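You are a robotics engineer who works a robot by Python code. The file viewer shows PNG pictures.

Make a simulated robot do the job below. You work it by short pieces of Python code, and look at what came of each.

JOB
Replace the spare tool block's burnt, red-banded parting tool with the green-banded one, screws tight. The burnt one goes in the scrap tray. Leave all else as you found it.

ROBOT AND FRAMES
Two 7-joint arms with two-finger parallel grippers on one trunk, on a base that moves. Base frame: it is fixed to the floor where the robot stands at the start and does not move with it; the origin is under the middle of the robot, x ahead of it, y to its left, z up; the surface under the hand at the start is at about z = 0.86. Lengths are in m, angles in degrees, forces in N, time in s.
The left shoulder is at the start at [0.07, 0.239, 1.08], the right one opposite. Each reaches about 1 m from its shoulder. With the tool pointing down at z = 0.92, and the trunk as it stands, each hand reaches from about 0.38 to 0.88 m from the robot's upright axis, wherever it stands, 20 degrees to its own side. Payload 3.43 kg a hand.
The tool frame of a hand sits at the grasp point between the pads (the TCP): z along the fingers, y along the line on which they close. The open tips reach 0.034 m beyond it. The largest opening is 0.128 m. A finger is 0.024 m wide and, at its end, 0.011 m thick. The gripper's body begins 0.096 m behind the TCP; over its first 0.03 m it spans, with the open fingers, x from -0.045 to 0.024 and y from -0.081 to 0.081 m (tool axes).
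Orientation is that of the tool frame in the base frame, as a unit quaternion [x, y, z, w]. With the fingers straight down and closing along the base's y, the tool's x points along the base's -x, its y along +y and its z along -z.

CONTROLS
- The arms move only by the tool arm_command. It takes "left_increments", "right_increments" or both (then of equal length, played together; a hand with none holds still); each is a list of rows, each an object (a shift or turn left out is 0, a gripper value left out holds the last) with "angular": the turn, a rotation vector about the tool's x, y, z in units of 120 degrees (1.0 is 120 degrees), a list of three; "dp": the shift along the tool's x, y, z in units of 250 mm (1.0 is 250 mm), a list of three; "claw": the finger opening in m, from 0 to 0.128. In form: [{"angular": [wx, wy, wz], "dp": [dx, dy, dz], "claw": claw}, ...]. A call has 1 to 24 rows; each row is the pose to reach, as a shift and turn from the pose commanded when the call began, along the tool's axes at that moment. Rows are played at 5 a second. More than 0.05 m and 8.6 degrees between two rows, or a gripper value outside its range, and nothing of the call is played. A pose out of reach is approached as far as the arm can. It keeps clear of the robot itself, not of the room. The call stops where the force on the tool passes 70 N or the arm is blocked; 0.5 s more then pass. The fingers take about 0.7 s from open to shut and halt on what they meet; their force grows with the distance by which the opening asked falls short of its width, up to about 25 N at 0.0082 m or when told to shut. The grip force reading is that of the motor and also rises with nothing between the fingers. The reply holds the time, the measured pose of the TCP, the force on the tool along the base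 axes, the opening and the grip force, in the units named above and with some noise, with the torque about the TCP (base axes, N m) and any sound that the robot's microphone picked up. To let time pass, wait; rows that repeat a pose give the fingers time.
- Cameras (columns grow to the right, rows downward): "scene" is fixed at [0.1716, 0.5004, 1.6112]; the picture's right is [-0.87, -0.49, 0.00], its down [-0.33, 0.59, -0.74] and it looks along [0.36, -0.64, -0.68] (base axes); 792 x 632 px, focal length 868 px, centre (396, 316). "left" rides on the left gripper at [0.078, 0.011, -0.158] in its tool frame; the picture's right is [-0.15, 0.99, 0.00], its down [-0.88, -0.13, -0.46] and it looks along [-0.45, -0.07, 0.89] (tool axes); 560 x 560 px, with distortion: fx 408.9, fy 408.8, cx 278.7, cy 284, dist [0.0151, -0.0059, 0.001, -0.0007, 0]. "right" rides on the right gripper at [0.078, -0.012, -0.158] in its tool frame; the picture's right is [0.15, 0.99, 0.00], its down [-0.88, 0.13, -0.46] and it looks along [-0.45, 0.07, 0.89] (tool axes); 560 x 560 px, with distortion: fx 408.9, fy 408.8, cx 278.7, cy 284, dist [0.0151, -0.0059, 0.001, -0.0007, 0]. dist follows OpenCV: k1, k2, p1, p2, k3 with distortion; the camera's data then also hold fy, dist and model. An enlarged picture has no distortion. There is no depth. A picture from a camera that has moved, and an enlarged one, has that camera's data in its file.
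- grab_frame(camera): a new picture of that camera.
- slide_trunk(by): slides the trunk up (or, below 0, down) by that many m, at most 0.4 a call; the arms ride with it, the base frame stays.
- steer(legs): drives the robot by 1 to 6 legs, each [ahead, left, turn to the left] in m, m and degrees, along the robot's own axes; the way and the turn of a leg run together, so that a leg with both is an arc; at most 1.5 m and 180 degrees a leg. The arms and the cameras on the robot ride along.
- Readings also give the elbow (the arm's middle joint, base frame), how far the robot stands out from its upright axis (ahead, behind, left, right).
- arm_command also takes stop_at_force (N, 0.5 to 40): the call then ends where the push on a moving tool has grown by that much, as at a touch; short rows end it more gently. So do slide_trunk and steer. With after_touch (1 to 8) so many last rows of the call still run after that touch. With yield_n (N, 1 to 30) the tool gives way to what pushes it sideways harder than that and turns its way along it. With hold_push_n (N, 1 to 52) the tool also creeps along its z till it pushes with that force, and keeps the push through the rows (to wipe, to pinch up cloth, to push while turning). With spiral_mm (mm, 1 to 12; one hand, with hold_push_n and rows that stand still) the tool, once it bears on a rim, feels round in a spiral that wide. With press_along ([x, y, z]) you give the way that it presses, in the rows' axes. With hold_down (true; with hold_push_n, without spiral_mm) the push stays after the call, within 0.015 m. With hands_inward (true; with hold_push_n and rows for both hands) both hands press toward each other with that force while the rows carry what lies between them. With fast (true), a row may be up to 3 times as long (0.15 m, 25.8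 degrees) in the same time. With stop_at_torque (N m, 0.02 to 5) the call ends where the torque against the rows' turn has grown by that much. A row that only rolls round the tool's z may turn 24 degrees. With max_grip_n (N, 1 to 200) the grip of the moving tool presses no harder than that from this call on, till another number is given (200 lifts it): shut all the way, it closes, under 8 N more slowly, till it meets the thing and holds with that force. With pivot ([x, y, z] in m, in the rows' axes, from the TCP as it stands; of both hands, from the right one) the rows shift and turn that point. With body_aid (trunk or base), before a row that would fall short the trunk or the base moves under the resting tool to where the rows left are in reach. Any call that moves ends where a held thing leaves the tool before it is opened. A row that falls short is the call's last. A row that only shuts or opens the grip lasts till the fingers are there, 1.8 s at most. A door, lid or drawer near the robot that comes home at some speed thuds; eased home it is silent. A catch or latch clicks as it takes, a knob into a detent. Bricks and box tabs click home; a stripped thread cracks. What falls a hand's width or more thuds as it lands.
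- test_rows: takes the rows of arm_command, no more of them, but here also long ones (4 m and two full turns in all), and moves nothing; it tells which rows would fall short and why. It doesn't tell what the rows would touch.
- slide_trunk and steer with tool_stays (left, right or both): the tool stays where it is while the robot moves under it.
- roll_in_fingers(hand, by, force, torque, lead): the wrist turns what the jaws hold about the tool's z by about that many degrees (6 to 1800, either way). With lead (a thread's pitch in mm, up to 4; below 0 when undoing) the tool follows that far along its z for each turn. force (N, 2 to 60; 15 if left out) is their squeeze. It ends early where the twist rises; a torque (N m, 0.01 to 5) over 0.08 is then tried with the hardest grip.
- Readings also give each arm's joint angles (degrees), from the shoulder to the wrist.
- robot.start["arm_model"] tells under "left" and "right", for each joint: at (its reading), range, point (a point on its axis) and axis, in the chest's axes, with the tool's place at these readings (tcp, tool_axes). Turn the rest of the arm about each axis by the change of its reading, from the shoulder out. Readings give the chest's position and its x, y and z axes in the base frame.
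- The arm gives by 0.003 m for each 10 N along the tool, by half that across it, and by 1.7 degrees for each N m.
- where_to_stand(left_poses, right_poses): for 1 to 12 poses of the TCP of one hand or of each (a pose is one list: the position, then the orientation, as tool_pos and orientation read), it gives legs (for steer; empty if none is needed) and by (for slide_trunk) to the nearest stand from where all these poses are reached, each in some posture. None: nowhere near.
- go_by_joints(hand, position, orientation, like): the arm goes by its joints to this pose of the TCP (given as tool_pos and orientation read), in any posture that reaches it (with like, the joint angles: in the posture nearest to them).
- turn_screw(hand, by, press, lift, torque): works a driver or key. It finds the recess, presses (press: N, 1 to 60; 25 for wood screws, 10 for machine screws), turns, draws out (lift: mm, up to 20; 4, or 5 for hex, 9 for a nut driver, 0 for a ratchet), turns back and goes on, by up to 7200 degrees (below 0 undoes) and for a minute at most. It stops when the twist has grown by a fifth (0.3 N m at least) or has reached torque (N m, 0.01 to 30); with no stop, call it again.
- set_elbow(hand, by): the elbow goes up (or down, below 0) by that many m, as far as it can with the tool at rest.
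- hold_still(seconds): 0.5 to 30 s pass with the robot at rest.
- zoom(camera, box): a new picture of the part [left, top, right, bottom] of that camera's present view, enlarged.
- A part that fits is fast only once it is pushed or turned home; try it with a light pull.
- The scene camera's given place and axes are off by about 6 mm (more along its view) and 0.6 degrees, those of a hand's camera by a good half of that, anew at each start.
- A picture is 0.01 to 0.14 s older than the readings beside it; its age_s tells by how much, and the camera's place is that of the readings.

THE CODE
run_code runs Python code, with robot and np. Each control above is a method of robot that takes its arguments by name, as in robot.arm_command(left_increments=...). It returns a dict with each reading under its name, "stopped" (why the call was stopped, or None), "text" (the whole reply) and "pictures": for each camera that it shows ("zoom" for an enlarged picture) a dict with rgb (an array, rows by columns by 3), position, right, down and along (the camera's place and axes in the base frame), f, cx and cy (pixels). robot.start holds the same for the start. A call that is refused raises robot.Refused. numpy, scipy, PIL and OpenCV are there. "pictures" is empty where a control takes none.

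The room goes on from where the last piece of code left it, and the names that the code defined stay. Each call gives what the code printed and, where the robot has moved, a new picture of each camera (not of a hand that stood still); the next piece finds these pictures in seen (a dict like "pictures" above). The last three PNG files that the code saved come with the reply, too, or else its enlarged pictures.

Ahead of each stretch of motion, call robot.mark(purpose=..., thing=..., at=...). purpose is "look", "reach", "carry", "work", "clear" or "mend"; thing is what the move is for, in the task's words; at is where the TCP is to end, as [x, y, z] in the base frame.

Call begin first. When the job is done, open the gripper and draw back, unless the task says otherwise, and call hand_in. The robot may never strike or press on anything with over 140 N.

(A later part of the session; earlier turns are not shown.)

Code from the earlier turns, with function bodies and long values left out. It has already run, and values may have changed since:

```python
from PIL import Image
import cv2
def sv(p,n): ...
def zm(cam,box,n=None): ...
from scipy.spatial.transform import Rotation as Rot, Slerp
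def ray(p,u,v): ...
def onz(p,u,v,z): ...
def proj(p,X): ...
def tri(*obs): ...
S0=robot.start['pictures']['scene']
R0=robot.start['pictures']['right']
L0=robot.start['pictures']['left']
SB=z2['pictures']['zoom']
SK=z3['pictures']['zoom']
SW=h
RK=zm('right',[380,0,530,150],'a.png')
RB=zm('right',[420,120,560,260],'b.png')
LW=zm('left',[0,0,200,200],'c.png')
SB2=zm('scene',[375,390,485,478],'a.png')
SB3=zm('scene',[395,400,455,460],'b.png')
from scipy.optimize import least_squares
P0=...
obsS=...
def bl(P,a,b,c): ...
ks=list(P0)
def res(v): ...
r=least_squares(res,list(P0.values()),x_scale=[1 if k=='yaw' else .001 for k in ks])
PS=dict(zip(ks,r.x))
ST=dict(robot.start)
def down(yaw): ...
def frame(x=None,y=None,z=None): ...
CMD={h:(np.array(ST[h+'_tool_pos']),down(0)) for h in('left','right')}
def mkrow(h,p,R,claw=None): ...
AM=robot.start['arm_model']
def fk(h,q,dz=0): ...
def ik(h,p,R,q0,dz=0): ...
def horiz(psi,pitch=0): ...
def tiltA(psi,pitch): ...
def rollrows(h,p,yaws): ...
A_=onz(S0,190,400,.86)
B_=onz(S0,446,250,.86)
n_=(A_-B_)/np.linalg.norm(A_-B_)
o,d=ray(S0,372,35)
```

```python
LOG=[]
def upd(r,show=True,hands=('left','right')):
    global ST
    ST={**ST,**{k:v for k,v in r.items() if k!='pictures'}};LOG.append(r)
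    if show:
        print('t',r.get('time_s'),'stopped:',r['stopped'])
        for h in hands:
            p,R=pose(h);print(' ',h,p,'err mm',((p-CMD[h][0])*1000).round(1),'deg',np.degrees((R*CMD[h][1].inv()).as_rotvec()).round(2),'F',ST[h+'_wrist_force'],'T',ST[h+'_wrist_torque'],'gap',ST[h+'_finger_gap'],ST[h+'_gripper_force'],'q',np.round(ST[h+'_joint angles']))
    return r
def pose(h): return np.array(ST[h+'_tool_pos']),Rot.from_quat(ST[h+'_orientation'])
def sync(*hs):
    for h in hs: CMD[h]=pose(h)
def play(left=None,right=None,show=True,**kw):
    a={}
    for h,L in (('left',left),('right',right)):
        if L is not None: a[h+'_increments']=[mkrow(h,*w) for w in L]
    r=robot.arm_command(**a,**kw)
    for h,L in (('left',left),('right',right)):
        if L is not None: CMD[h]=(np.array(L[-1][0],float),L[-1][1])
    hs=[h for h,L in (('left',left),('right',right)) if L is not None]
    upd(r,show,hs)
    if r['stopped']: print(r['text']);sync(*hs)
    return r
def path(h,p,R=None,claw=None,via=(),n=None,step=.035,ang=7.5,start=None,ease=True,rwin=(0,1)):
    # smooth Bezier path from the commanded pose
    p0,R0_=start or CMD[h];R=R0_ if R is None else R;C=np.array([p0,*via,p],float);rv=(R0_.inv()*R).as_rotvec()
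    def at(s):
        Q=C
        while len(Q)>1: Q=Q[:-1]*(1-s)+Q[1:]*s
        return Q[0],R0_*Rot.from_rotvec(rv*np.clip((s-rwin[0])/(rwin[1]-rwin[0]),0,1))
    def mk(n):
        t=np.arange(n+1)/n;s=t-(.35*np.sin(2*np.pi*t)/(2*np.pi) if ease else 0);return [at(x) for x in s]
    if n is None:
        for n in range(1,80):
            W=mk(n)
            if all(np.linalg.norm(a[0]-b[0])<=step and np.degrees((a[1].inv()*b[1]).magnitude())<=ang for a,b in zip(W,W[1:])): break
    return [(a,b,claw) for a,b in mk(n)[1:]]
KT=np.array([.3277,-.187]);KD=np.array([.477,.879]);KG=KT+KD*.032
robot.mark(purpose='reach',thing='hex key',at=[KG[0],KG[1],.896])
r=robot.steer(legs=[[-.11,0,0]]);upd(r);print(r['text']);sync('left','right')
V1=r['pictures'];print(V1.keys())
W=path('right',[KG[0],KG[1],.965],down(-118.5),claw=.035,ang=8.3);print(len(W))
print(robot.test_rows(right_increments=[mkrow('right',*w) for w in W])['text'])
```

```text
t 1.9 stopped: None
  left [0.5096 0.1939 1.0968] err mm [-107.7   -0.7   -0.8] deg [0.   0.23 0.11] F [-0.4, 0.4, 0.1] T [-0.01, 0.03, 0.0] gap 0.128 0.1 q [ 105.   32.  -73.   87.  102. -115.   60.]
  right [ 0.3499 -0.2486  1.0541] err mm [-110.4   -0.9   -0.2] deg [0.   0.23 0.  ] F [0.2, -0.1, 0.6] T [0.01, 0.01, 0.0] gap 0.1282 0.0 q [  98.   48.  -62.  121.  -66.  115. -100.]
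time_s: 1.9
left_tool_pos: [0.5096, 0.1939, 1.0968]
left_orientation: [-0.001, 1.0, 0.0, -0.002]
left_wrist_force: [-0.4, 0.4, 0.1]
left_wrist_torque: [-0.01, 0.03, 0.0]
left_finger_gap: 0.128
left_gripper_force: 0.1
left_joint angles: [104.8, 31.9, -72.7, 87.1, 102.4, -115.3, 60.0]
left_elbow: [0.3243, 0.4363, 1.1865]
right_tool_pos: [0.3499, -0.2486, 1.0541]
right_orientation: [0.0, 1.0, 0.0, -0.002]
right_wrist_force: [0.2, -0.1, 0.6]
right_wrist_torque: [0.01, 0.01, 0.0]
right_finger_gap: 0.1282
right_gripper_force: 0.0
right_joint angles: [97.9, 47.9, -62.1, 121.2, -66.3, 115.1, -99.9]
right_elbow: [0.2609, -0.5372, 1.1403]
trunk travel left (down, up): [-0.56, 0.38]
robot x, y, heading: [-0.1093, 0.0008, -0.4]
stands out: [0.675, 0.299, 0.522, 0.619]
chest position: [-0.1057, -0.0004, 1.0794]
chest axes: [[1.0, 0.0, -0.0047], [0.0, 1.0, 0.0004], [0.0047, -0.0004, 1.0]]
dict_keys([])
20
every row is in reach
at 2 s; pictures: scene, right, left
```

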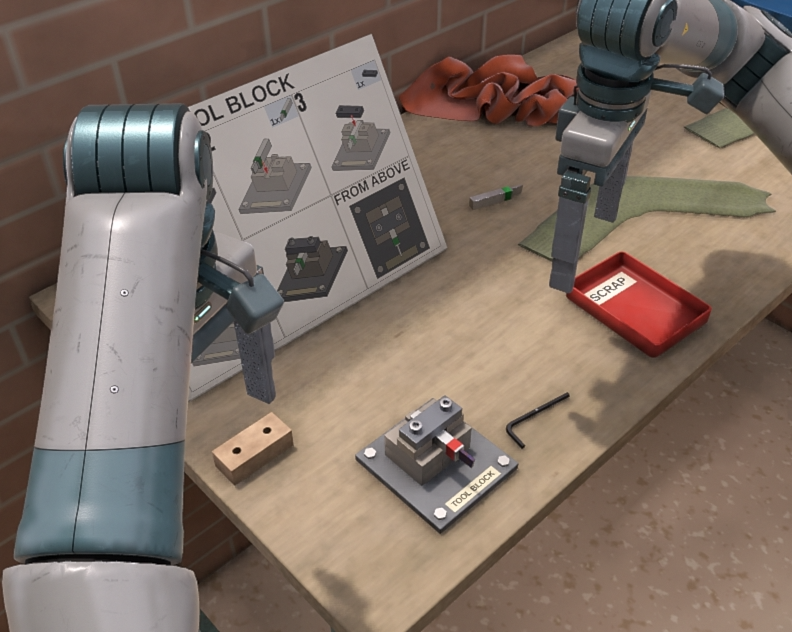

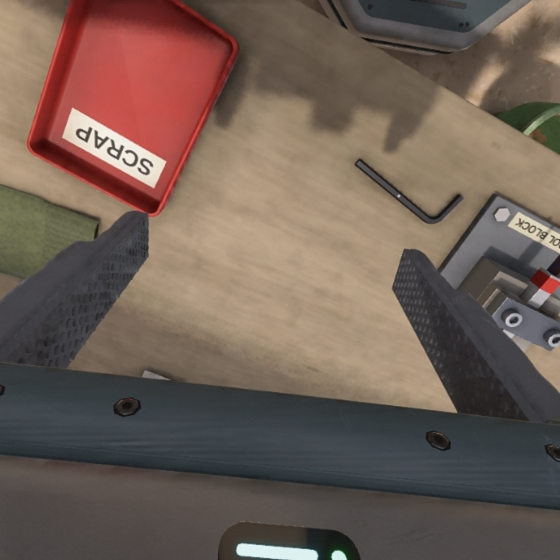

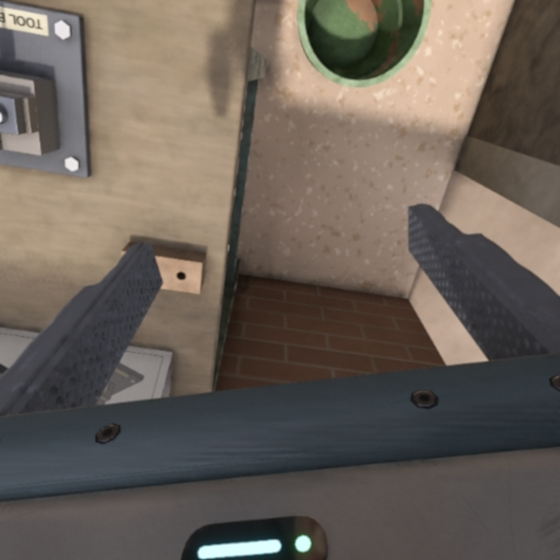

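```python
def zm(cam,box,n=None):
    p=robot.zoom(camera=cam,box=[int(round(b)) for b in box])['pictures']['zoom'];p['cam']=cam
    p['poses']={h:pose(h) for h in('left','right')}
    if n: sv(p,n)
    return p
def cat(ps,n):
    H=max(p['rgb'].shape[0] for p in ps)
    Image.fromarray(np.hstack([np.pad(p['rgb'],((0,H-p['rgb'].shape[0]),(0,0),(0,0))) for p in ps])).save(n)
V1=dict(seen)
R1K=zm('right',[345,130,470,255]);R1B=zm('right',[400,190,560,350]);L1B=zm('left',[0,0,180,180])
cat([R1K,R1B,L1B],'a.png')
SG=zm('scene',[455,165,540,230],'b.png')
FR=[zm('right',[90,190,183,283]),zm('right',[370,230,463,323])];FL=[zm('left',[90,225,183,318]),zm('left',[390,190,483,283])]
Image.fromarray(np.vstack([np.hstack([p['rgb'] for p in FR]),np.hstack([p['rgb'] for p in FL])])).save('c.png')
for h in ('left','right'):
    for s,pp in ((robot.start,robot.start['pictures'][h]),(ST,V1[h])):
        R=Rot.from_quat(s[h+'_orientation']);print(h,R.inv().apply(pp['position']-s[h+'_tool_pos']),R.inv().apply([pp['right'],pp['down'],pp['along']]).ravel())
print(robot.grab_frame(camera='left').keys())
```

```text
left [ 0.0769  0.0113 -0.1586] [-0.1483  0.989   0.0007 -0.8796 -0.1316 -0.4571 -0.4518 -0.0684  0.8895]
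left [ 0.0783  0.0127 -0.1586] [-0.1477  0.989  -0.0018 -0.8802 -0.1323 -0.4556 -0.4508 -0.0657  0.8902]
right [ 0.0782 -0.0137 -0.1584] [ 0.1478  0.989  -0.0014 -0.8799  0.1309 -0.4568 -0.4517  0.0688  0.8896]
right [ 0.0761 -0.0118 -0.1585] [ 0.1456  0.9893  0.0006 -0.8807  0.13   -0.4555 -0.4508  0.0659  0.8902]
dict_keys(['stopped', 'text', 'taken', 'pictures'])
at 2 s; pictures: a.png, b.png, c.png
```

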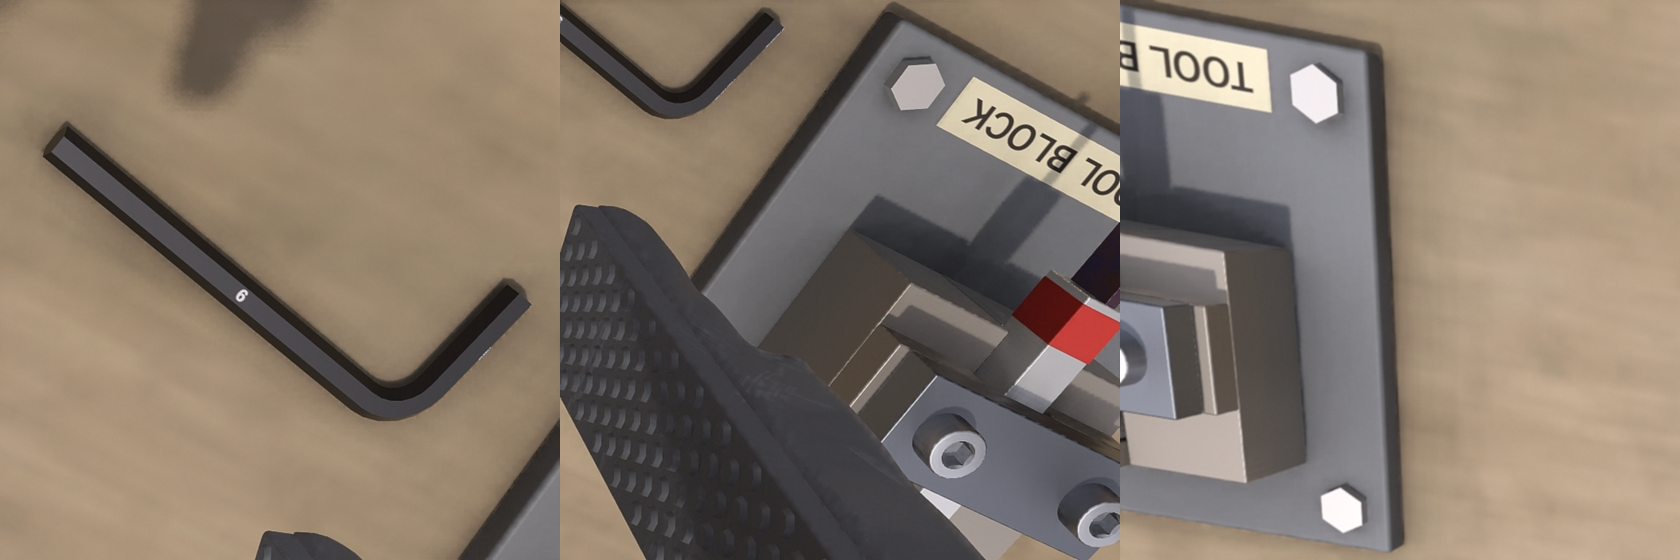

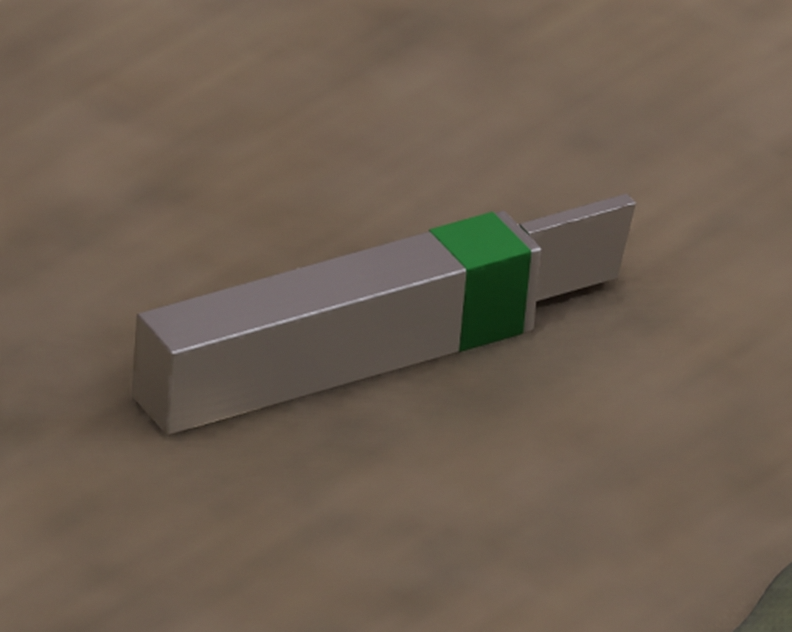

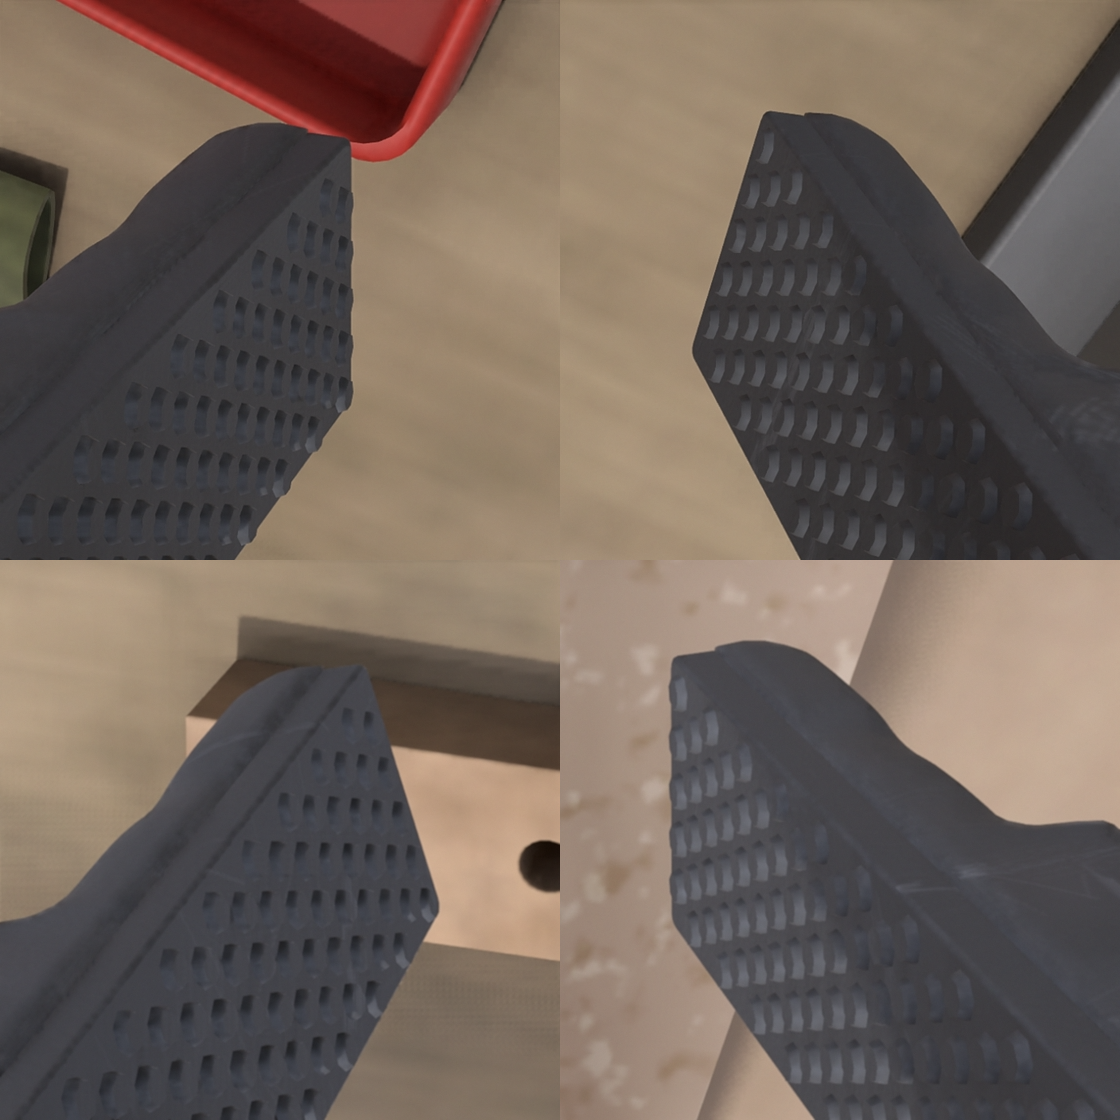

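```python
for h in ('left','right'):
    print(h,robot.start['pictures'][h]['position'],V1[h]['position'],V1[h]['position']-robot.start['pictures'][h]['position'],robot.start['pictures'][h]['right'],V1[h]['right'])
    for i in range(2): pp=robot.grab_frame(camera=h)['pictures'][h];print('   ',pp['position'],pp['right'],pp['along'])
r=robot.test_rows(right_increments=[{}]);print(r.keys())
for h,F in (('right',FR),('left',FL)):
    p,R=pose(h)
    for s,pp in zip((-1,1),F): print(h,s,proj(pp,p+R.apply([[.012,s*.064,.034],[-.012,s*.064,.034]])).round().tolist())
print(tri((RK,222,191),(R1K,241,295)),onz(R1K,241,295,.866),tri((SK,432,286),(R1K,241,295)))
print(tri((SB2,511,88),(R1B,398,454)),tri((SB,647,318),(R1B,358,86)))
```

```text
left [0.5407 0.2057 1.2564] [0.4319 0.2064 1.2557] [-0.1088  0.0007 -0.0007] [ 0.1463  0.9893 -0.001 ] [0.1457 0.9893 0.0012]
    [0.4319 0.2064 1.2557] [0.1457 0.9893 0.0012] [ 0.4474 -0.0648 -0.892 ]
    [0.4319 0.2064 1.2557] [0.1457 0.9893 0.0012] [ 0.4474 -0.0648 -0.892 ]
right [ 0.3824 -0.2614  1.2129] [ 0.2744 -0.2604  1.2129] [-0.108  0.001  0.   ] [-0.1478  0.989   0.0017] [-0.1456  0.9893  0.    ]
    [ 0.2744 -0.2604  1.2129] [-0.1456  0.9893  0.    ] [ 0.4472  0.0659 -0.892 ]
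    [ 0.2744 -0.2604  1.2129] [-0.1456  0.9893  0.    ] [ 0.4472  0.0659 -0.892 ]
dict_keys(['stopped', 'text', 'every row is in reach', 'pictures'])
right -1 [[372.0, 90.0], [370.0, 366.0]]
right 1 [[240.0, 69.0], [161.0, 323.0]]
left -1 [[342.0, 126.0], [422.0, 377.0]]
left 1 [[80.0, 116.0], [83.0, 389.0]]
(array([ 0.3497, -0.1454,  0.865 ]), [0.27, 0.27]) [ 0.3495 -0.1454  0.866 ] (array([ 0.3501, -0.1454,  0.8662]), [0.59, 0.59])
(array([ 0.4193, -0.0498,  0.9344]), [0.79, 0.79]) (array([ 0.3514, -0.0559,  0.8733]), [0.58, 0.58])
at 2 s; pictures: scene
```

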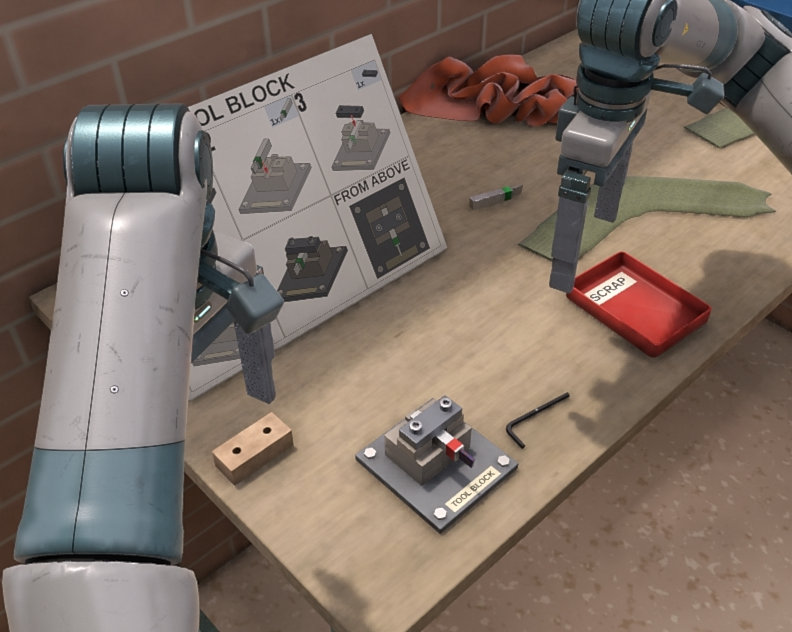

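```python
def ortho(M):
    U,_,Vt=np.linalg.svd(M);return U@Vt
MNT={'left':(np.array([.0777,.0118,-.1585]),ortho(np.array([[-.1475,.989,0],[-.880,-.1313,-.4563],[-.4513,-.0673,.8898]]).T)),
     'right':(np.array([.0777,-.0118,-.1585]),ortho(np.array([[.1475,.989,0],[-.880,.1313,-.4563],[-.4513,.0673,.8898]]).T))}
def camR(p): return ortho(np.stack([p['right'],p['down'],p['along']],1))
def toolof(p,h):
    R=Rot.from_matrix(camR(p)@MNT[h][1].T);return p['position']-R.apply(MNT[h][0]),R
PZ={};DIFF={'left':[],'right':[]}
def pose(h):
    k=(h,len(LOG))
    if k not in PZ:
        PZ[k]=toolof(robot.grab_frame(camera=h)['pictures'][h],h);p,R=PZ[k]
        DIFF[h].append(np.r_[R.inv().apply(ST[h+'_tool_pos']-p)*1000,np.degrees((R.inv()*Rot.from_quat(ST[h+'_orientation'])).as_rotvec())])
    return PZ[k]
sync('left','right');print({h:(CMD[h][0],np.degrees((CMD[h][1]*down(0).inv()).as_rotvec())) for h in CMD})
r=play(right=path('right',[KG[0],KG[1],.945],down(-118.5),claw=.035,ang=8.3,via=[[KG[0],KG[1]-.02,1.03]]))
print(r['pictures'].keys(),DIFF)
```

```text
{'left': (array([0.5089, 0.195 , 1.0968]), array([0.1073, 0.2588, 0.1059])), 'right': (array([ 0.3514, -0.2489,  1.054 ]), array([-0.0391,  0.2741, -0.1075]))}
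t 6.8 stopped: None
  right [ 0.3418 -0.1593  0.9452] err mm [-1.2 -0.4  0.2] deg [ 0.03 -0.17  0.31] F [-0.2, 0.1, 0.3] T [0.0, 0.01, -0.01] gap 0.0347 0.1 q [110.  40. -96. 129. -74.  86.  25.]
dict_keys([]) {'left': [array([-0.6933, -1.1415,  0.0237,  0.1074, -0.0295, -0.0085])], 'right': [array([ 1.4637,  0.2506, -0.071 , -0.0389, -0.0449, -0.1076]), array([ 0.3272, -1.0489,  0.5858,  0.136 , -0.1039, -0.0345])]}
at 7 s; pictures: scene, right
```

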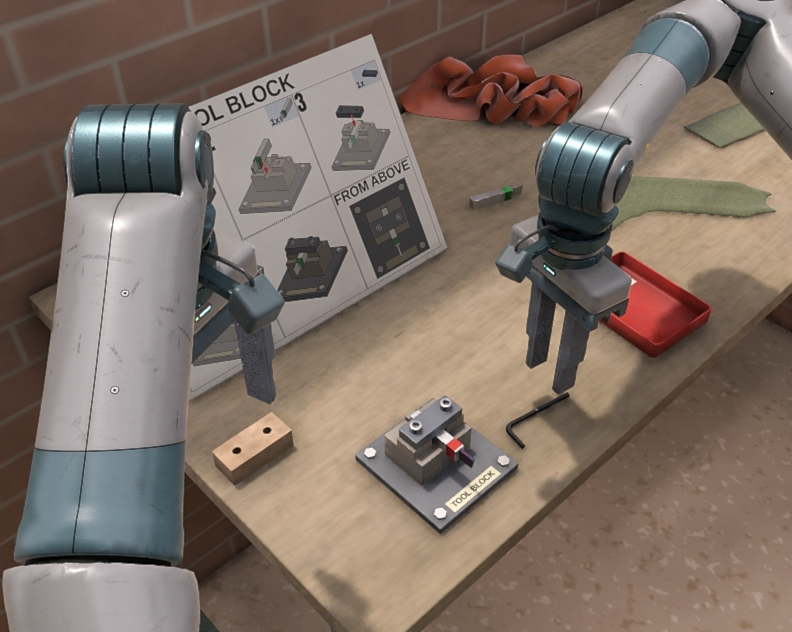

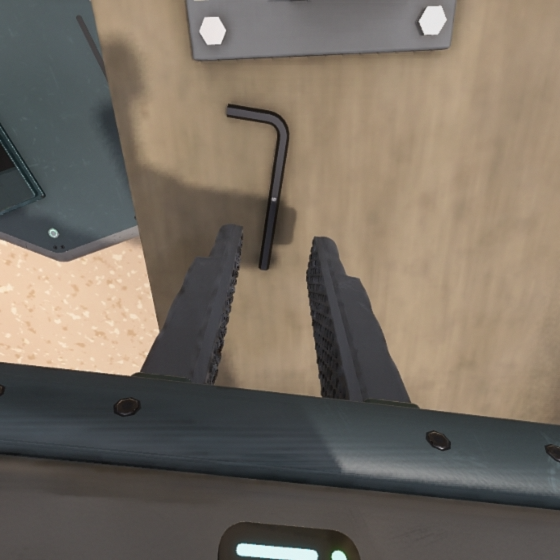

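```python
R2K=zm('right',[175,95,355,275]);R2a=zm('right',[170,0,263,93]);R2b=zm('right',[380,0,473,93])
cat([R2K,R2a,R2b],'a.png')
S2F=zm('scene',[490,320,620,424],'b.png')
p,R=pose('right');print(proj(S2F,p+R.apply([[sx*.012,sy*.0174,.034] for sx in(1,-1) for sy in (1,-1)])))
```

```text
[[272.0994 316.3115]
 [396.113  435.5874]
 [373.3555 265.6958]
 [498.4128 382.6368]]
at 7 s; pictures: a.png, b.png
```

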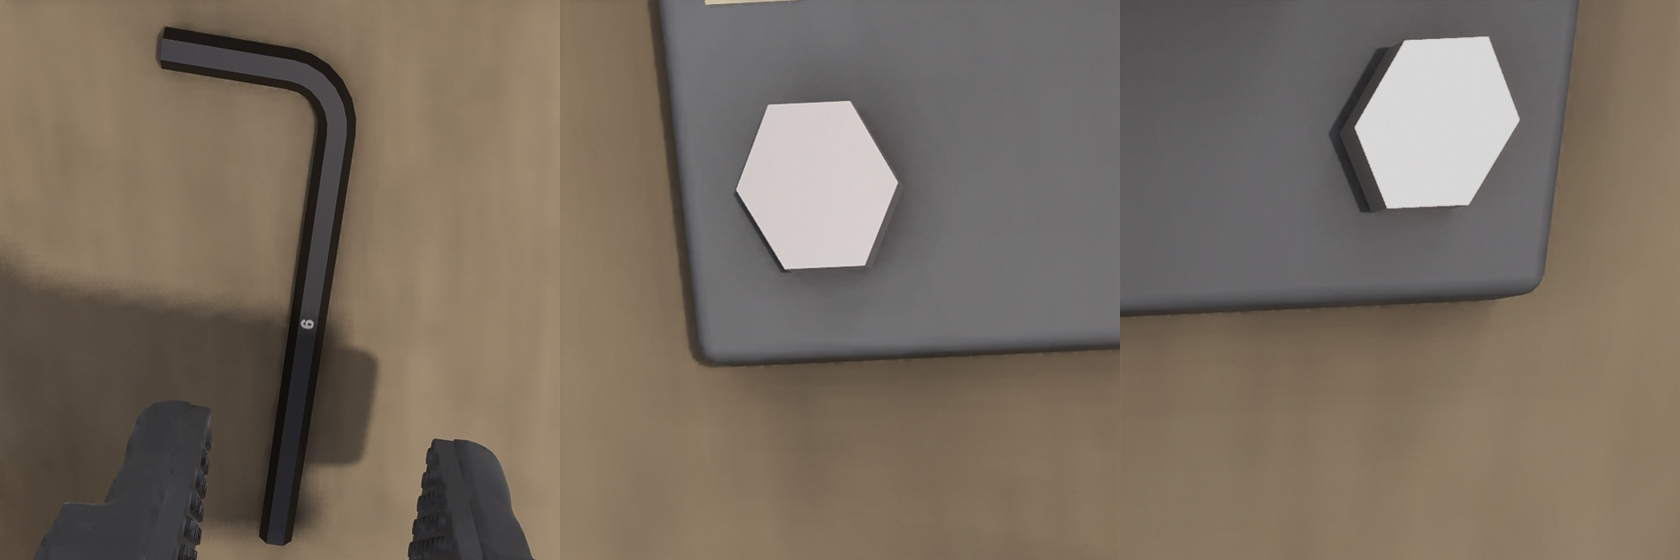

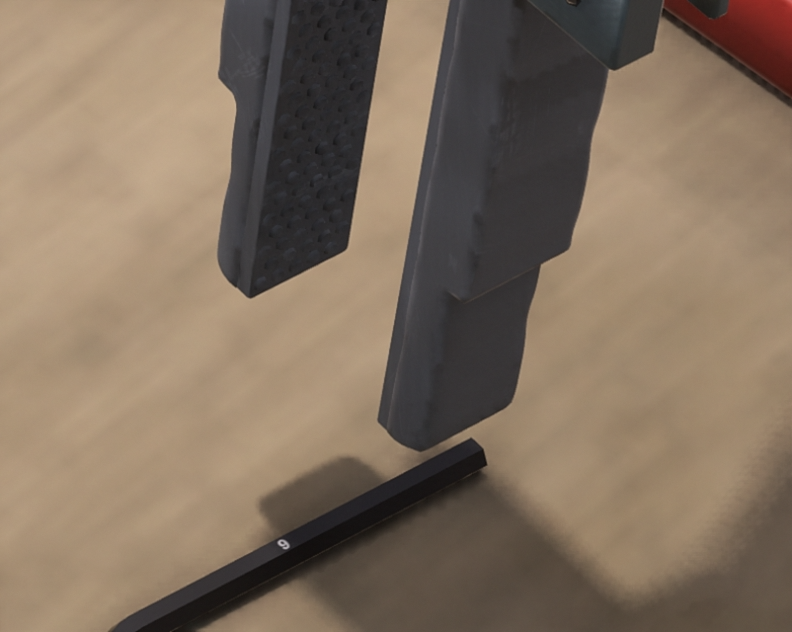

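```python
for pp in (S0,SB,SK,SW,SB2,SB3): pp['cam']='scene'
for pp in (R0,RK,RB): pp['cam']='right'
for pp in (L0,LW): pp['cam']='left'
OBS=[(p,uv,'B(%s)'%e) for p,uv,e in obsS]
def add(e,*a):
    for p,u,v in a: OBS.append((p,(u,v),e))
add('A([k6x,k6y,z+.006])',(SK,432,286),(RK,222,191),(R1K,241,295),(R2K,307,324))
add('B(qf,-qw,qz)',(SB,647,318),(R1B,358,86),(R2a,257,185));add('B(qb,-qw,qz)',(RB,199,319),(R2b,317,123))
add('B(qb,qw,qz)',(SB,120,287),(LW,57,70),(L1B,222,511));add('B(qf,qw,qz)',(SB,397,526),(L1B,194,94))
add('B(0,-sy,hz)',(R1B,398,454));add('B(0,sy,hz)',(R1B,543,524))
add('B(bb,-bw,bz)',(RB,349,335));add('B(bb,-bw,pz)',(RB,269,290));add('B(bf,-bw,bz)',(R1B,350,283));add('B(bf,-bw,pz)',(R1B,293,231))
add('B(bf,bw,bz)',(L1B,106,252));add('B(bb,bw,bz)',(L1B,126,483));add('B(bb,bw,pz)',(L1B,186,462));add('B(-ca,cw,c1)',(L1B,46,307));add('B(ca,cw,c1)',(L1B,56,418))
add('A([w1x,w1y,wz])',(SW,281,352),(LW,418,466));add('A([w2x,w2y,wz])',(SW,472,224),(LW,290,445))
def fing(h,p,g,sx,sy,u,v): add("T('%s',%d*fw,%d*(%f+fe),.034)"%(h,sx,sy,g/2),(p,u,v))
for a in [('right',FR[0],.128,1,-1,351,138),('right',FR[0],.128,-1,-1,352,408),('right',FR[1],.128,1,1,206,110),('right',FR[1],.128,-1,1,132,352),('left',FL[0],.128,1,-1,365,104),('left',FL[0],.128,-1,-1,440,350),('left',FL[1],.128,1,1,112,96),('left',FL[1],.128,-1,1,113,358),
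 ('right',S2F,.0348,1,1,252,298),('right',S2F,.0348,-1,1,348,248),('right',S2F,.0348,1,-1,377,420),('right',R2K,.0348,1,-1,211,407),('right',R2K,.0348,1,1,433,438)]: fing(*a)
PB=dict(PS);PB.update(z=.86,k6x=.35,k6y=-.145,qf=-.064,qb=.042,qw=.048,qz=.014,w1x=.594,w1y=.085,w2x=.582,w2y=.048,wz=.89,fw=.0115,fe=.0005)
CAL={c:np.zeros(6) for c in ('scene','left','right')}
def cal(p,cam=None,C=None,d2=0):
    d=(C or CAL)[cam or p['cam']]+d2;M=camR(p);M2=M@Rot.from_rotvec(np.radians(d[3:])).as_matrix()
    return {**p,'position':p['position']+M@d[:3]/1000,'right':M2[:,0],'down':M2[:,1],'along':M2[:,2]}
PRI=[]
def BA(vs=(.3,.05),show=True):
    global PB,CAL,VD
    ks=list(PB);sc=np.array([1 if k=='yaw' else 1000 for k in ks]);cs=list(CAL)
    vk=lambda p:(p['cam'],*np.round(p['position'],4));views=sorted({vk(p) for p,_,_ in OBS if p['cam']!='scene'})
    code=[compile(e,'e','eval') for _,_,e in OBS]
    def unpack(v):
        n=len(ks);return dict(zip(ks,v[:n]/sc)),dict(zip(cs,v[n:n+18].reshape(3,6))),dict(zip(views,v[n+18:].reshape(-1,6)))
    def f(v):
        P,C,V=unpack(v);out=[];cache={}
        for (p,uv,e),co in zip(OBS,code):
            X=eval(co,{'A':np.array,'B':lambda a,b,c:bl(P,a,b,c),'T':lambda h,a,b,c:p['poses'][h][0]+p['poses'][h][1].apply([a,b,c])},P)
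            own=e.startswith("T('%s'"%p['cam']);key=(id(p),own)
            if key not in cache: cache[key]=cal(p,C=C,d2=0 if own else V.get(vk(p),0))
            q=cache[key];Y=X-q['position'];Z=Y@q['along']
            out+=[(Y@q['right']-(uv[0]-q['cx'])/q['f']*Z)*1000/.25,(Y@q['down']-(uv[1]-q['cy'])/q['f']*Z)*1000/.25]
        for c in cs: out+=list(C[c]/(np.array([4,4,7,.5,.5,.5]) if c=='scene' else np.array([2.5,2.5,3.5,.3,.3,.3])))
        for d in V.values(): out+=list(d/np.repeat(vs,3))
        out+=[eval(e,{},P) for e in PRI]
        return np.array(out)
    r=least_squares(f,np.r_[np.array(list(PB.values()))*sc,np.concatenate([CAL[c] for c in cs]),np.zeros(6*len(views))],method='lm',max_nfev=3000)
    PB,CAL,VD=unpack(r.x);sd=np.sqrt(np.diag(np.linalg.pinv(r.jac.T@r.jac)))
    if show:
        print({k:round(float(v*s),2) for (k,v),s in zip(PB.items(),sc)});print('sd',{k:round(float(s),2) for k,s in zip(ks,sd) if k in('x','y','z','yaw')});print(CAL)
        for k,d in VD.items(): print(k[0],np.array(k[1:]),d.round(2))
        e=r.fun[:2*len(OBS)].reshape(-1,2)*.25;print('rms mm',np.sqrt((e**2).mean()),[(OBS[i][2],OBS[i][0]['cam'],e[i].round(2)) for i in np.argsort(-np.abs(e).max(1))[:5]])
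BA()
```

```text
{'x': 422.32, 'y': -27.32, 'yaw': -17.66, 'pw': 59.39, 'pb': 53.31, 'pf': -74.95, 'pz': 9.43, 'bw': 36.56, 'bb': 31.3, 'bf': -24.86, 'bz': 43.22, 'sw': 36.56, 'sa': 12.59, 'sz': 53.81, 'si': 10.87, 'cw': 33.64, 'ca': 12.55, 'c0': 54.27, 'c1': 66.42, 'sy': 21.81, 'hz': 74.46, 'tw': 5.95, 'tb': 24.44, 'tf': -41.52, 't0': 39.55, 't1': 54.64, 'b0': -28.03, 'b1': -39.53, 'tip': -60.92, 'k0': 41.81, 'k1': 54.22, 'z': 859.84, 'k6x': 346.04, 'k6y': -143.75, 'qf': -63.11, 'qb': 42.78, 'qw': 47.93, 'qz': 13.2, 'w1x': 597.92, 'w1y': 78.65, 'w2x': 585.79, 'w2y': 40.41, 'wz': 883.75, 'fw': 11.91, 'fe': 0.57}
sd {'x': 0.28, 'y': 0.33, 'yaw': 0.11, 'z': 0.45}
{'scene': array([ 0.9183,  3.7348, -3.9092,  0.1004,  0.1441,  0.2513]), 'left': array([-1.7289,  1.7405, -0.8526, -0.122 , -0.1044, -0.0578]), 'right': array([ 2.9982, -2.2398, -3.424 ,  0.0972, -0.2546,  0.1348])}
left [0.4319 0.2064 1.2557] [-0.4   0.27 -0.08 -0.03 -0.07 -0.04]
left [0.5407 0.2057 1.2564] [ 0.27 -0.14  0.06  0.02  0.05  0.04]
right [ 0.2744 -0.2604  1.2129] [-0.01 -0.02 -0.06  0.01 -0.01 -0.02]
right [ 0.3676 -0.0853  1.1038] [-0.23  0.09 -0.04 -0.01 -0.02 -0.02]
right [ 0.3824 -0.2614  1.2129] [-0.05  0.12  0.1  -0.02 -0.02  0.02]
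rms mm 0.2500352646827426 [("T('right',1*fw,-1*(0.017400+fe),.034)", 'right', array([-0.1 ,  0.86])), ('B(bf,-bw,pz)', 'right', array([-0.84, -0.61])), ("T('right',1*fw,1*(0.017400+fe),.034)", 'right', array([-0.32,  0.79])), ('B(pf,-pw,pz)', 'scene', array([ 0.39, -0.74])), ("T('right',-1*fw,-1*(0.064000+fe),.034)", 'right', array([ 0.06, -0.69]))]
at 7 s; pictures: none, as the robot has not moved
```

```python
c=cal(R2K);zt=PB['z']+.006
kt,kb,st,sb=[onz(c,u,v,zt) for u,v in [(275.5,545),(335,135),(161,46),(285,66)]]
KD3=(kb-kt)/np.linalg.norm(kb-kt);SD3=(st-sb)/np.linalg.norm(st-sb)
print(kt,KD3,np.degrees(np.arctan2(KD3[1],KD3[0])),SD3,KD3@SD3,'long',(st-kt)@KD3,(sb-kt)@KD3,'short',(st-kt)@np.cross([0,0,1],KD3))
print('width',np.linalg.norm(onz(c,292,324,zt-.003)-onz(c,326,329,zt-.003)))
KYAW=np.degrees(np.arctan2(KD3[1],KD3[0]))-180;KG=kt+KD3*.030;KG[2]=PB['z']+.034+.0005;print(KG,KYAW)
print(ST['right_elbow'],ST['left_elbow'])
RA=tiltA(75,45);HO=np.array([.47,-.09,1.03]);pA=HO-RA.apply([0,0,.0315])
print(robot.test_rows(right_increments=[mkrow('right',KG,down(KYAW)),mkrow('right',KG+[0,0,.06],down(KYAW)),mkrow('right',pA,RA)])['text'],np.degrees((down(KYAW).inv()*RA).magnitude()))
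RBh=frame(x=RA.apply([1,0,0]),z=RA.apply([0,-1,0]));pB=HO+RA.apply([.057,0,0])-RBh.apply([.0085,0,.014])
print(pA,pB,RBh.as_matrix(),np.degrees((down(0).inv()*RBh).magnitude()))
print(robot.test_rows(left_increments=[mkrow('left',pB-RBh.apply([0,0,.05]),RBh),mkrow('left',pB,RBh)])['text'])
```

```text
[ 0.3241 -0.185   0.8658] [0.4752 0.8799 0.    ] 61.629560107638724 [-0.8791  0.4767  0.    ] 0.0017291639367208176 long 0.09197202860542515 0.09193441254377542 short 0.032141609641459123
width 0.0066600163155212415
[ 0.3384 -0.1586  0.8943] -118.37043989236128
[0.2862, -0.4913, 1.1988] [0.3243, 0.4363, 1.1865]
every row is in reach 110.11023319977312
[ 0.4642 -0.1115  1.0523] [ 0.4257 -0.0679  1.0399] [[-0.9659  0.183  -0.183 ]
 [ 0.2588  0.683  -0.683 ]
 [ 0.     -0.7071 -0.7071]] 47.31068112772261
every row is in reach
at 7 s; pictures: scene
```

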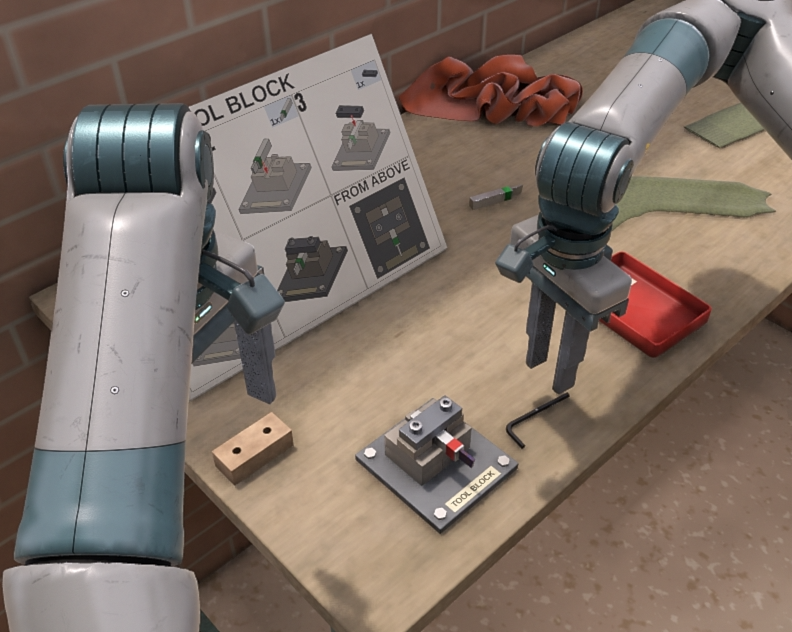

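```python
sync('right')
robot.mark(purpose='reach',thing='hex key',at=KG.tolist())
r=play(right=path('right',KG,down(KYAW),claw=.022,n=6,via=[KG+[0,0,.012]]),stop_at_force=4)
if not r['stopped'] or pose('right')[0][2]<KG[2]+.002:
    r=play(right=[(*CMD['right'],0.0)])
    KPICK=pose('right')
    R3K=zm('right',[190,90,370,270]);S3=zm('scene',[490,360,620,464]);cat([R3K,S3],'a.png')
```

```text
t 9.4 stopped: None
  right [ 0.3366 -0.1582  0.8963] err mm [-1.8  0.5  1.9] deg [-0.02  0.13 -0.34] F [0.1, -0.8, -0.3] T [0.0, 0.02, -0.02] gap 0.0216 0.1 q [ 106.   40. -100.  131.  -80.   83.   28.]
t 9.9 stopped: None
  right [ 0.3367 -0.1587  0.8962] err mm [-1.7 -0.   1.9] deg [-0.02  0.19 -0.34] F [0.2, 0.2, 0.8] T [-0.02, 0.0, -0.02] gap 0.0058 24.8 q [ 106.   40. -100.  131.  -80.   83.   28.]
at 10 s; pictures: scene, right, a.png
```

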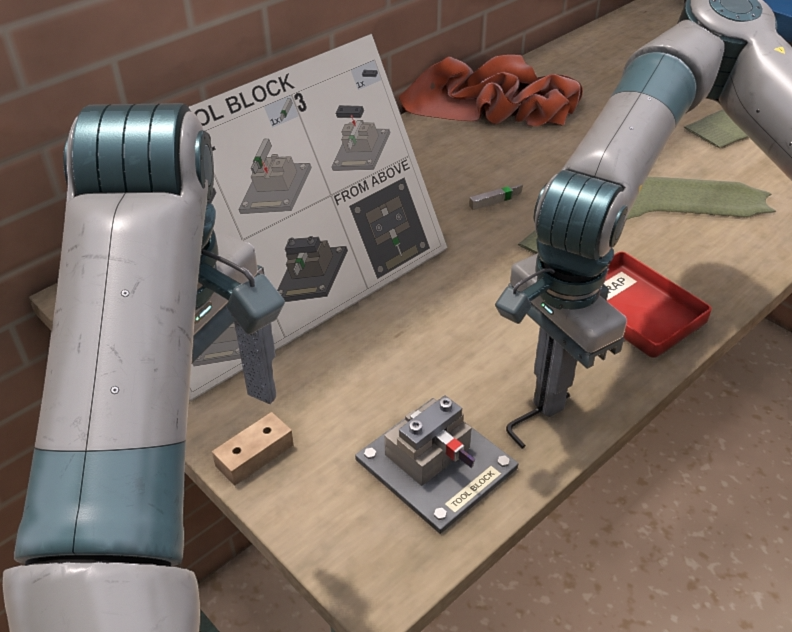

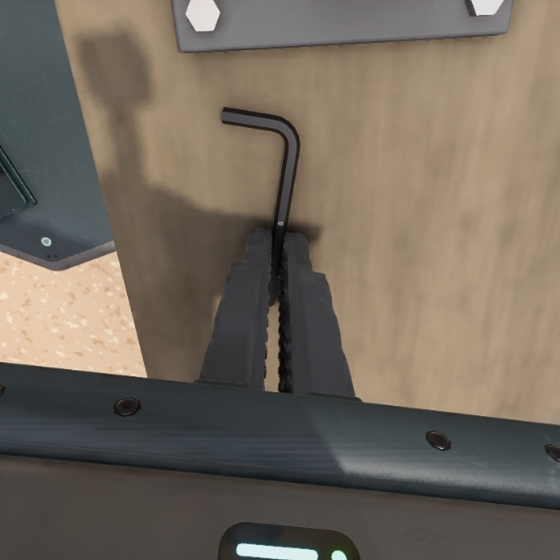

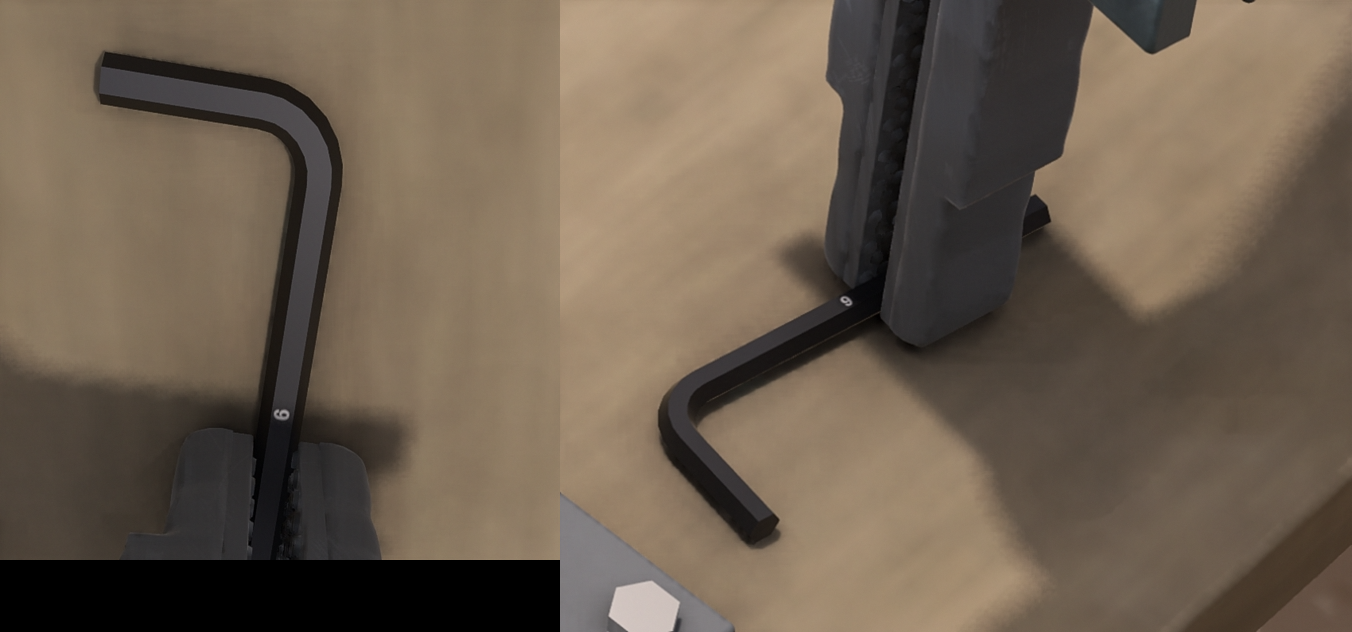

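```python
print(onz(cal(R3K),282,414,zt),PB['k6x'],PB['k6y'],onz(cal(S3),286,301,zt))
p,R=pose('right');print(proj(cal(S3),p+R.apply([[.012,-.0035,.034],[.012,.0035,.034]])),ST['right_tool_pos'],ST['chest position'])
robot.mark(purpose='mend',thing='hex key',at=KG.tolist())
p,R=CMD['right']
r=play(right=[(p,R,.014),(p-[0,0,.001],R,.014),(p-[0,0,.002],R,.014)],stop_at_force=4)
print(ST['right_tool_pos'],ST['chest position'])
```

```text
[ 0.3456 -0.1429  0.8658] 0.3460379087314713 -0.14375434622390448 [ 0.3456 -0.1442  0.8658]
[[320.2719 318.3338]
 [296.4199 294.553 ]] [0.3374, -0.1567, 0.8966] [-0.1061, -0.0001, 1.0789]
t 11.0 stopped: None
  right [ 0.3357 -0.1577  0.8953] err mm [-2.7  1.   2.9] deg [-0.01  0.12 -0.32] F [0.5, 0.1, 2.0] T [-0.02, -0.05, -0.05] gap 0.0138 0.0 q [ 106.   40. -100.  131.  -80.   83.   28.]
[0.3357, -0.157, 0.8935] [-0.1061, -0.0, 1.0789]
at 11 s; pictures: scene, right
```

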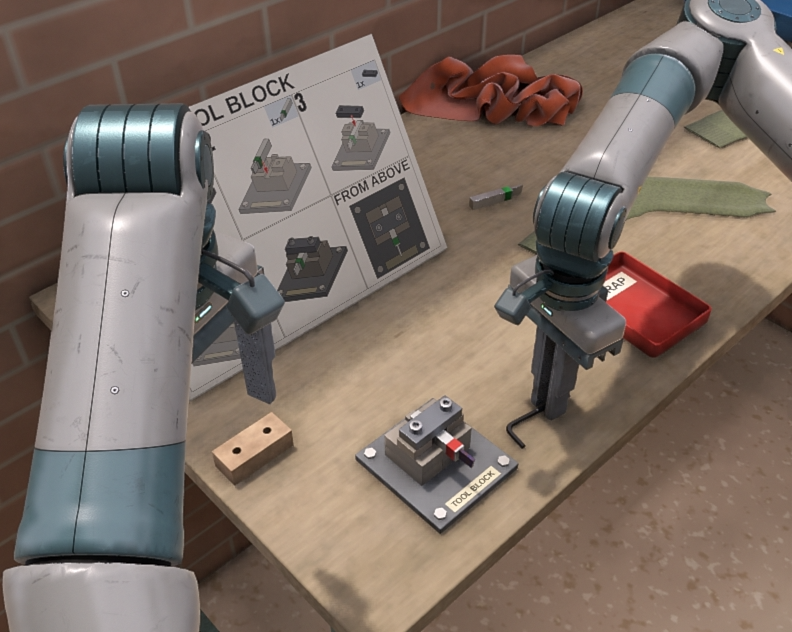

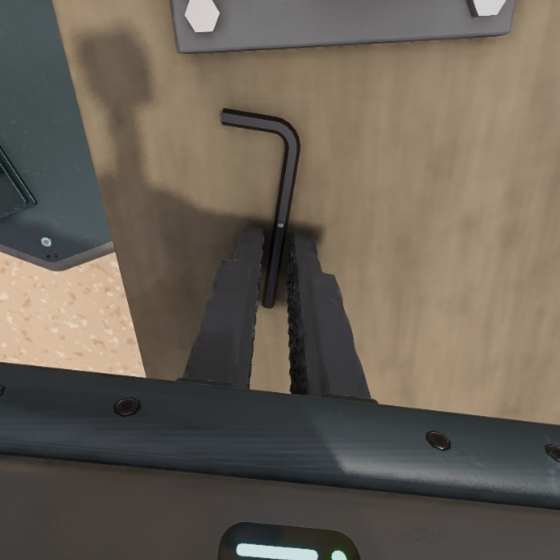

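```python
R4K=zm('right',[190,90,370,270]);S4=zm('scene',[490,360,620,464]);cat([R4K,S4],'a.png')
def shift(a,b,box,m=40):
    g=lambda p:cv2.GaussianBlur(cv2.cvtColor(p['rgb'],cv2.COLOR_RGB2GRAY).astype(np.float32),(0,0),1)
    l,t,r_,bt=box;L,T=max(l-m,0),max(t-m,0);M=cv2.matchTemplate(g(b)[T:bt+m,L:r_+m],g(a)[t:bt,l:r_],cv2.TM_CCOEFF_NORMED);y,x=np.unravel_index(M.argmax(),M.shape)
    sub=lambda a,b,c:(a-c)/(2*(a-2*b+c))
    try: return np.array([x+sub(*M[y,x-1:x+2])+L-l,y+sub(*M[y-1:y+2,x])+T-t]),M.max()
    except Exception: return np.array([x+L-l,y+T-t]),M.max()
print(shift(S3,S4,(560,0,650,60)),shift(S3,S4,(385,150,440,225)))
p,R=pose('right');X=p+[0,0,.06];print([proj(cal(S3),X+d)-proj(cal(S3),X) for d in ([0,0,-.002],[-.001,.001,-.0009])])
print(shift(R3K,R4K,(262,395,302,425)),shift(R3K,R4K,(80,40,140,120)))
c=cal(R3K)
for uv in ((282,414),(100,78)):
    X=onz(c,*uv,zt);print([proj(c,X-d)-proj(c,X) for d in np.array([[0,0,-.002],[-.001,.001,-.0009]])])
print(R3K['position'],R4K['position'],[l['right_joint angles'] for l in LOG[-3:]],[l['right_tool_pos'] for l in LOG[-3:]],[l['right_elbow'] for l in LOG[-3:]])
```

```text
(array([-3.8947,  8.2485]), np.float32(0.9986141)) (array([11.334 , 20.8972]), np.float32(0.9381458))
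[array([-1.425 ,  8.0478]), array([2.6454, 9.0628])]
(array([0.046 , 5.6361]), np.float32(0.9942047)) (array([-1.073 ,  4.1513]), np.float32(0.99788576))
[array([-0.0206,  4.1768]), array([8.2296, 5.4895])]
[array([-1.871,  1.292]), array([8.7031, 5.1491])]
[ 0.3642 -0.0848  1.0546] [ 0.363  -0.0838  1.0537] [[106.4, 40.2, -99.8, 131.2, -80.1, 82.6, 28.0], [106.4, 40.3, -99.8, 131.2, -80.1, 82.6, 27.9], [106.1, 40.2, -99.8, 131.1, -80.3, 82.6, 27.9]] [[0.3371, -0.1575, 0.8961], [0.3374, -0.1567, 0.8966], [0.3357, -0.157, 0.8935]] [[0.2959, -0.4901, 1.1733], [0.2952, -0.4934, 1.1714], [0.2967, -0.4902, 1.1681]]
at 11 s; pictures: a.png
```

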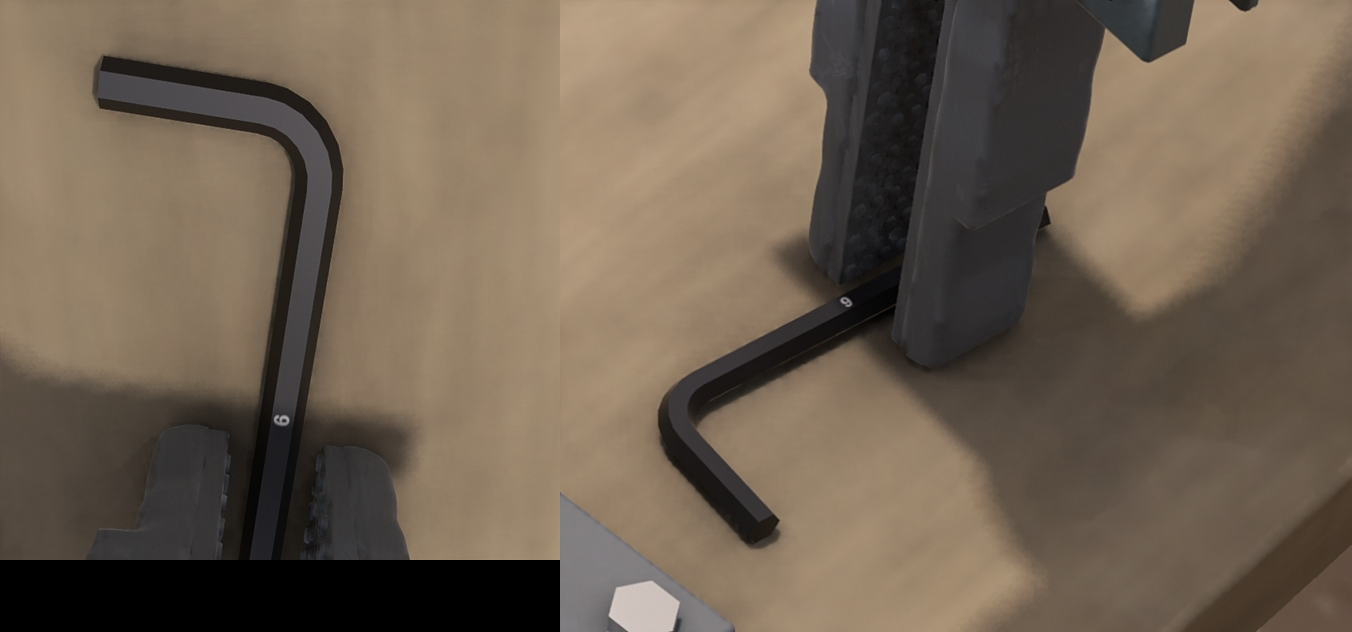

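```python
def meas(h):
    p,R=pose(h);R2=Rot.from_quat(ST[h+'_orientation'])
    return (p+np.array(ST[h+'_tool_pos']))/2,R*Rot.from_rotvec((R.inv()*R2).as_rotvec()/2)
def sync(*hs):
    for h in hs: CMD[h]=meas(h)
CMD['right']=(CMD['right'][0]+np.array([-.0019,.001,.002]),meas('right')[1]);sync('left')
robot.mark(purpose='reach',thing='hex key',at=CMD['right'][0].tolist())
p,R=CMD['right']
r=play(right=[(p+[0,0,.0003],R,0.0)]);KPICK=CMD['right']
R5K=zm('right',[190,90,370,270])
if ST['right_finger_gap']>.004:
    robot.mark(purpose='carry',thing='hex key',at=pA.tolist())
    p,R=CMD['right']
    Wr=path('right',pA,RA,claw=0,via=[p+[0,0,.09],p+[.02,0,.16]],rwin=(.16,1),ang=8.3);n=len(Wr);print(n)
    Wl=path('left',pB-RBh.apply([0,0,.065]),RBh,claw=.03,n=n)
    r=play(left=Wl,right=Wr)
    R6K=zm('right',[190,90,370,270]);cat([R5K,R6K],'a.png')
```

```text
t 11.6 stopped: None
  right [ 0.3355 -0.1576  0.8953] err mm [-1.   0.1  0.7] deg [ 0.02 -0.   -0.1 ] F [1.2, 0.0, 2.8] T [0.02, -0.02, 0.01] gap 0.0057 25.0 q [ 106.   40. -100.  131.  -80.   82.   28.]
22
t 17.1 stopped: None
  left [ 0.4371 -0.0233  1.0854] err mm [-0.5  0.2 -0.5] deg [-0.23  0.06  0.08] F [0.4, 0.6, -0.2] T [0.01, 0.01, 0.01] gap 0.0295 0.1 q [ 93.  29. -67.  99. 120. -75.  59.]
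  right [ 0.4651 -0.1131  1.0515] err mm [ 0.8 -1.6 -0.8] deg [ 0.27  0.07 -0.4 ] F [-0.1, 1.0, -0.2] T [-0.01, 0.03, 0.0] gap 0.0057 25.1 q [  96.   51.  -75.  114.  -71.   61. -100.]
at 17 s; pictures: scene, right, left, a.png
```

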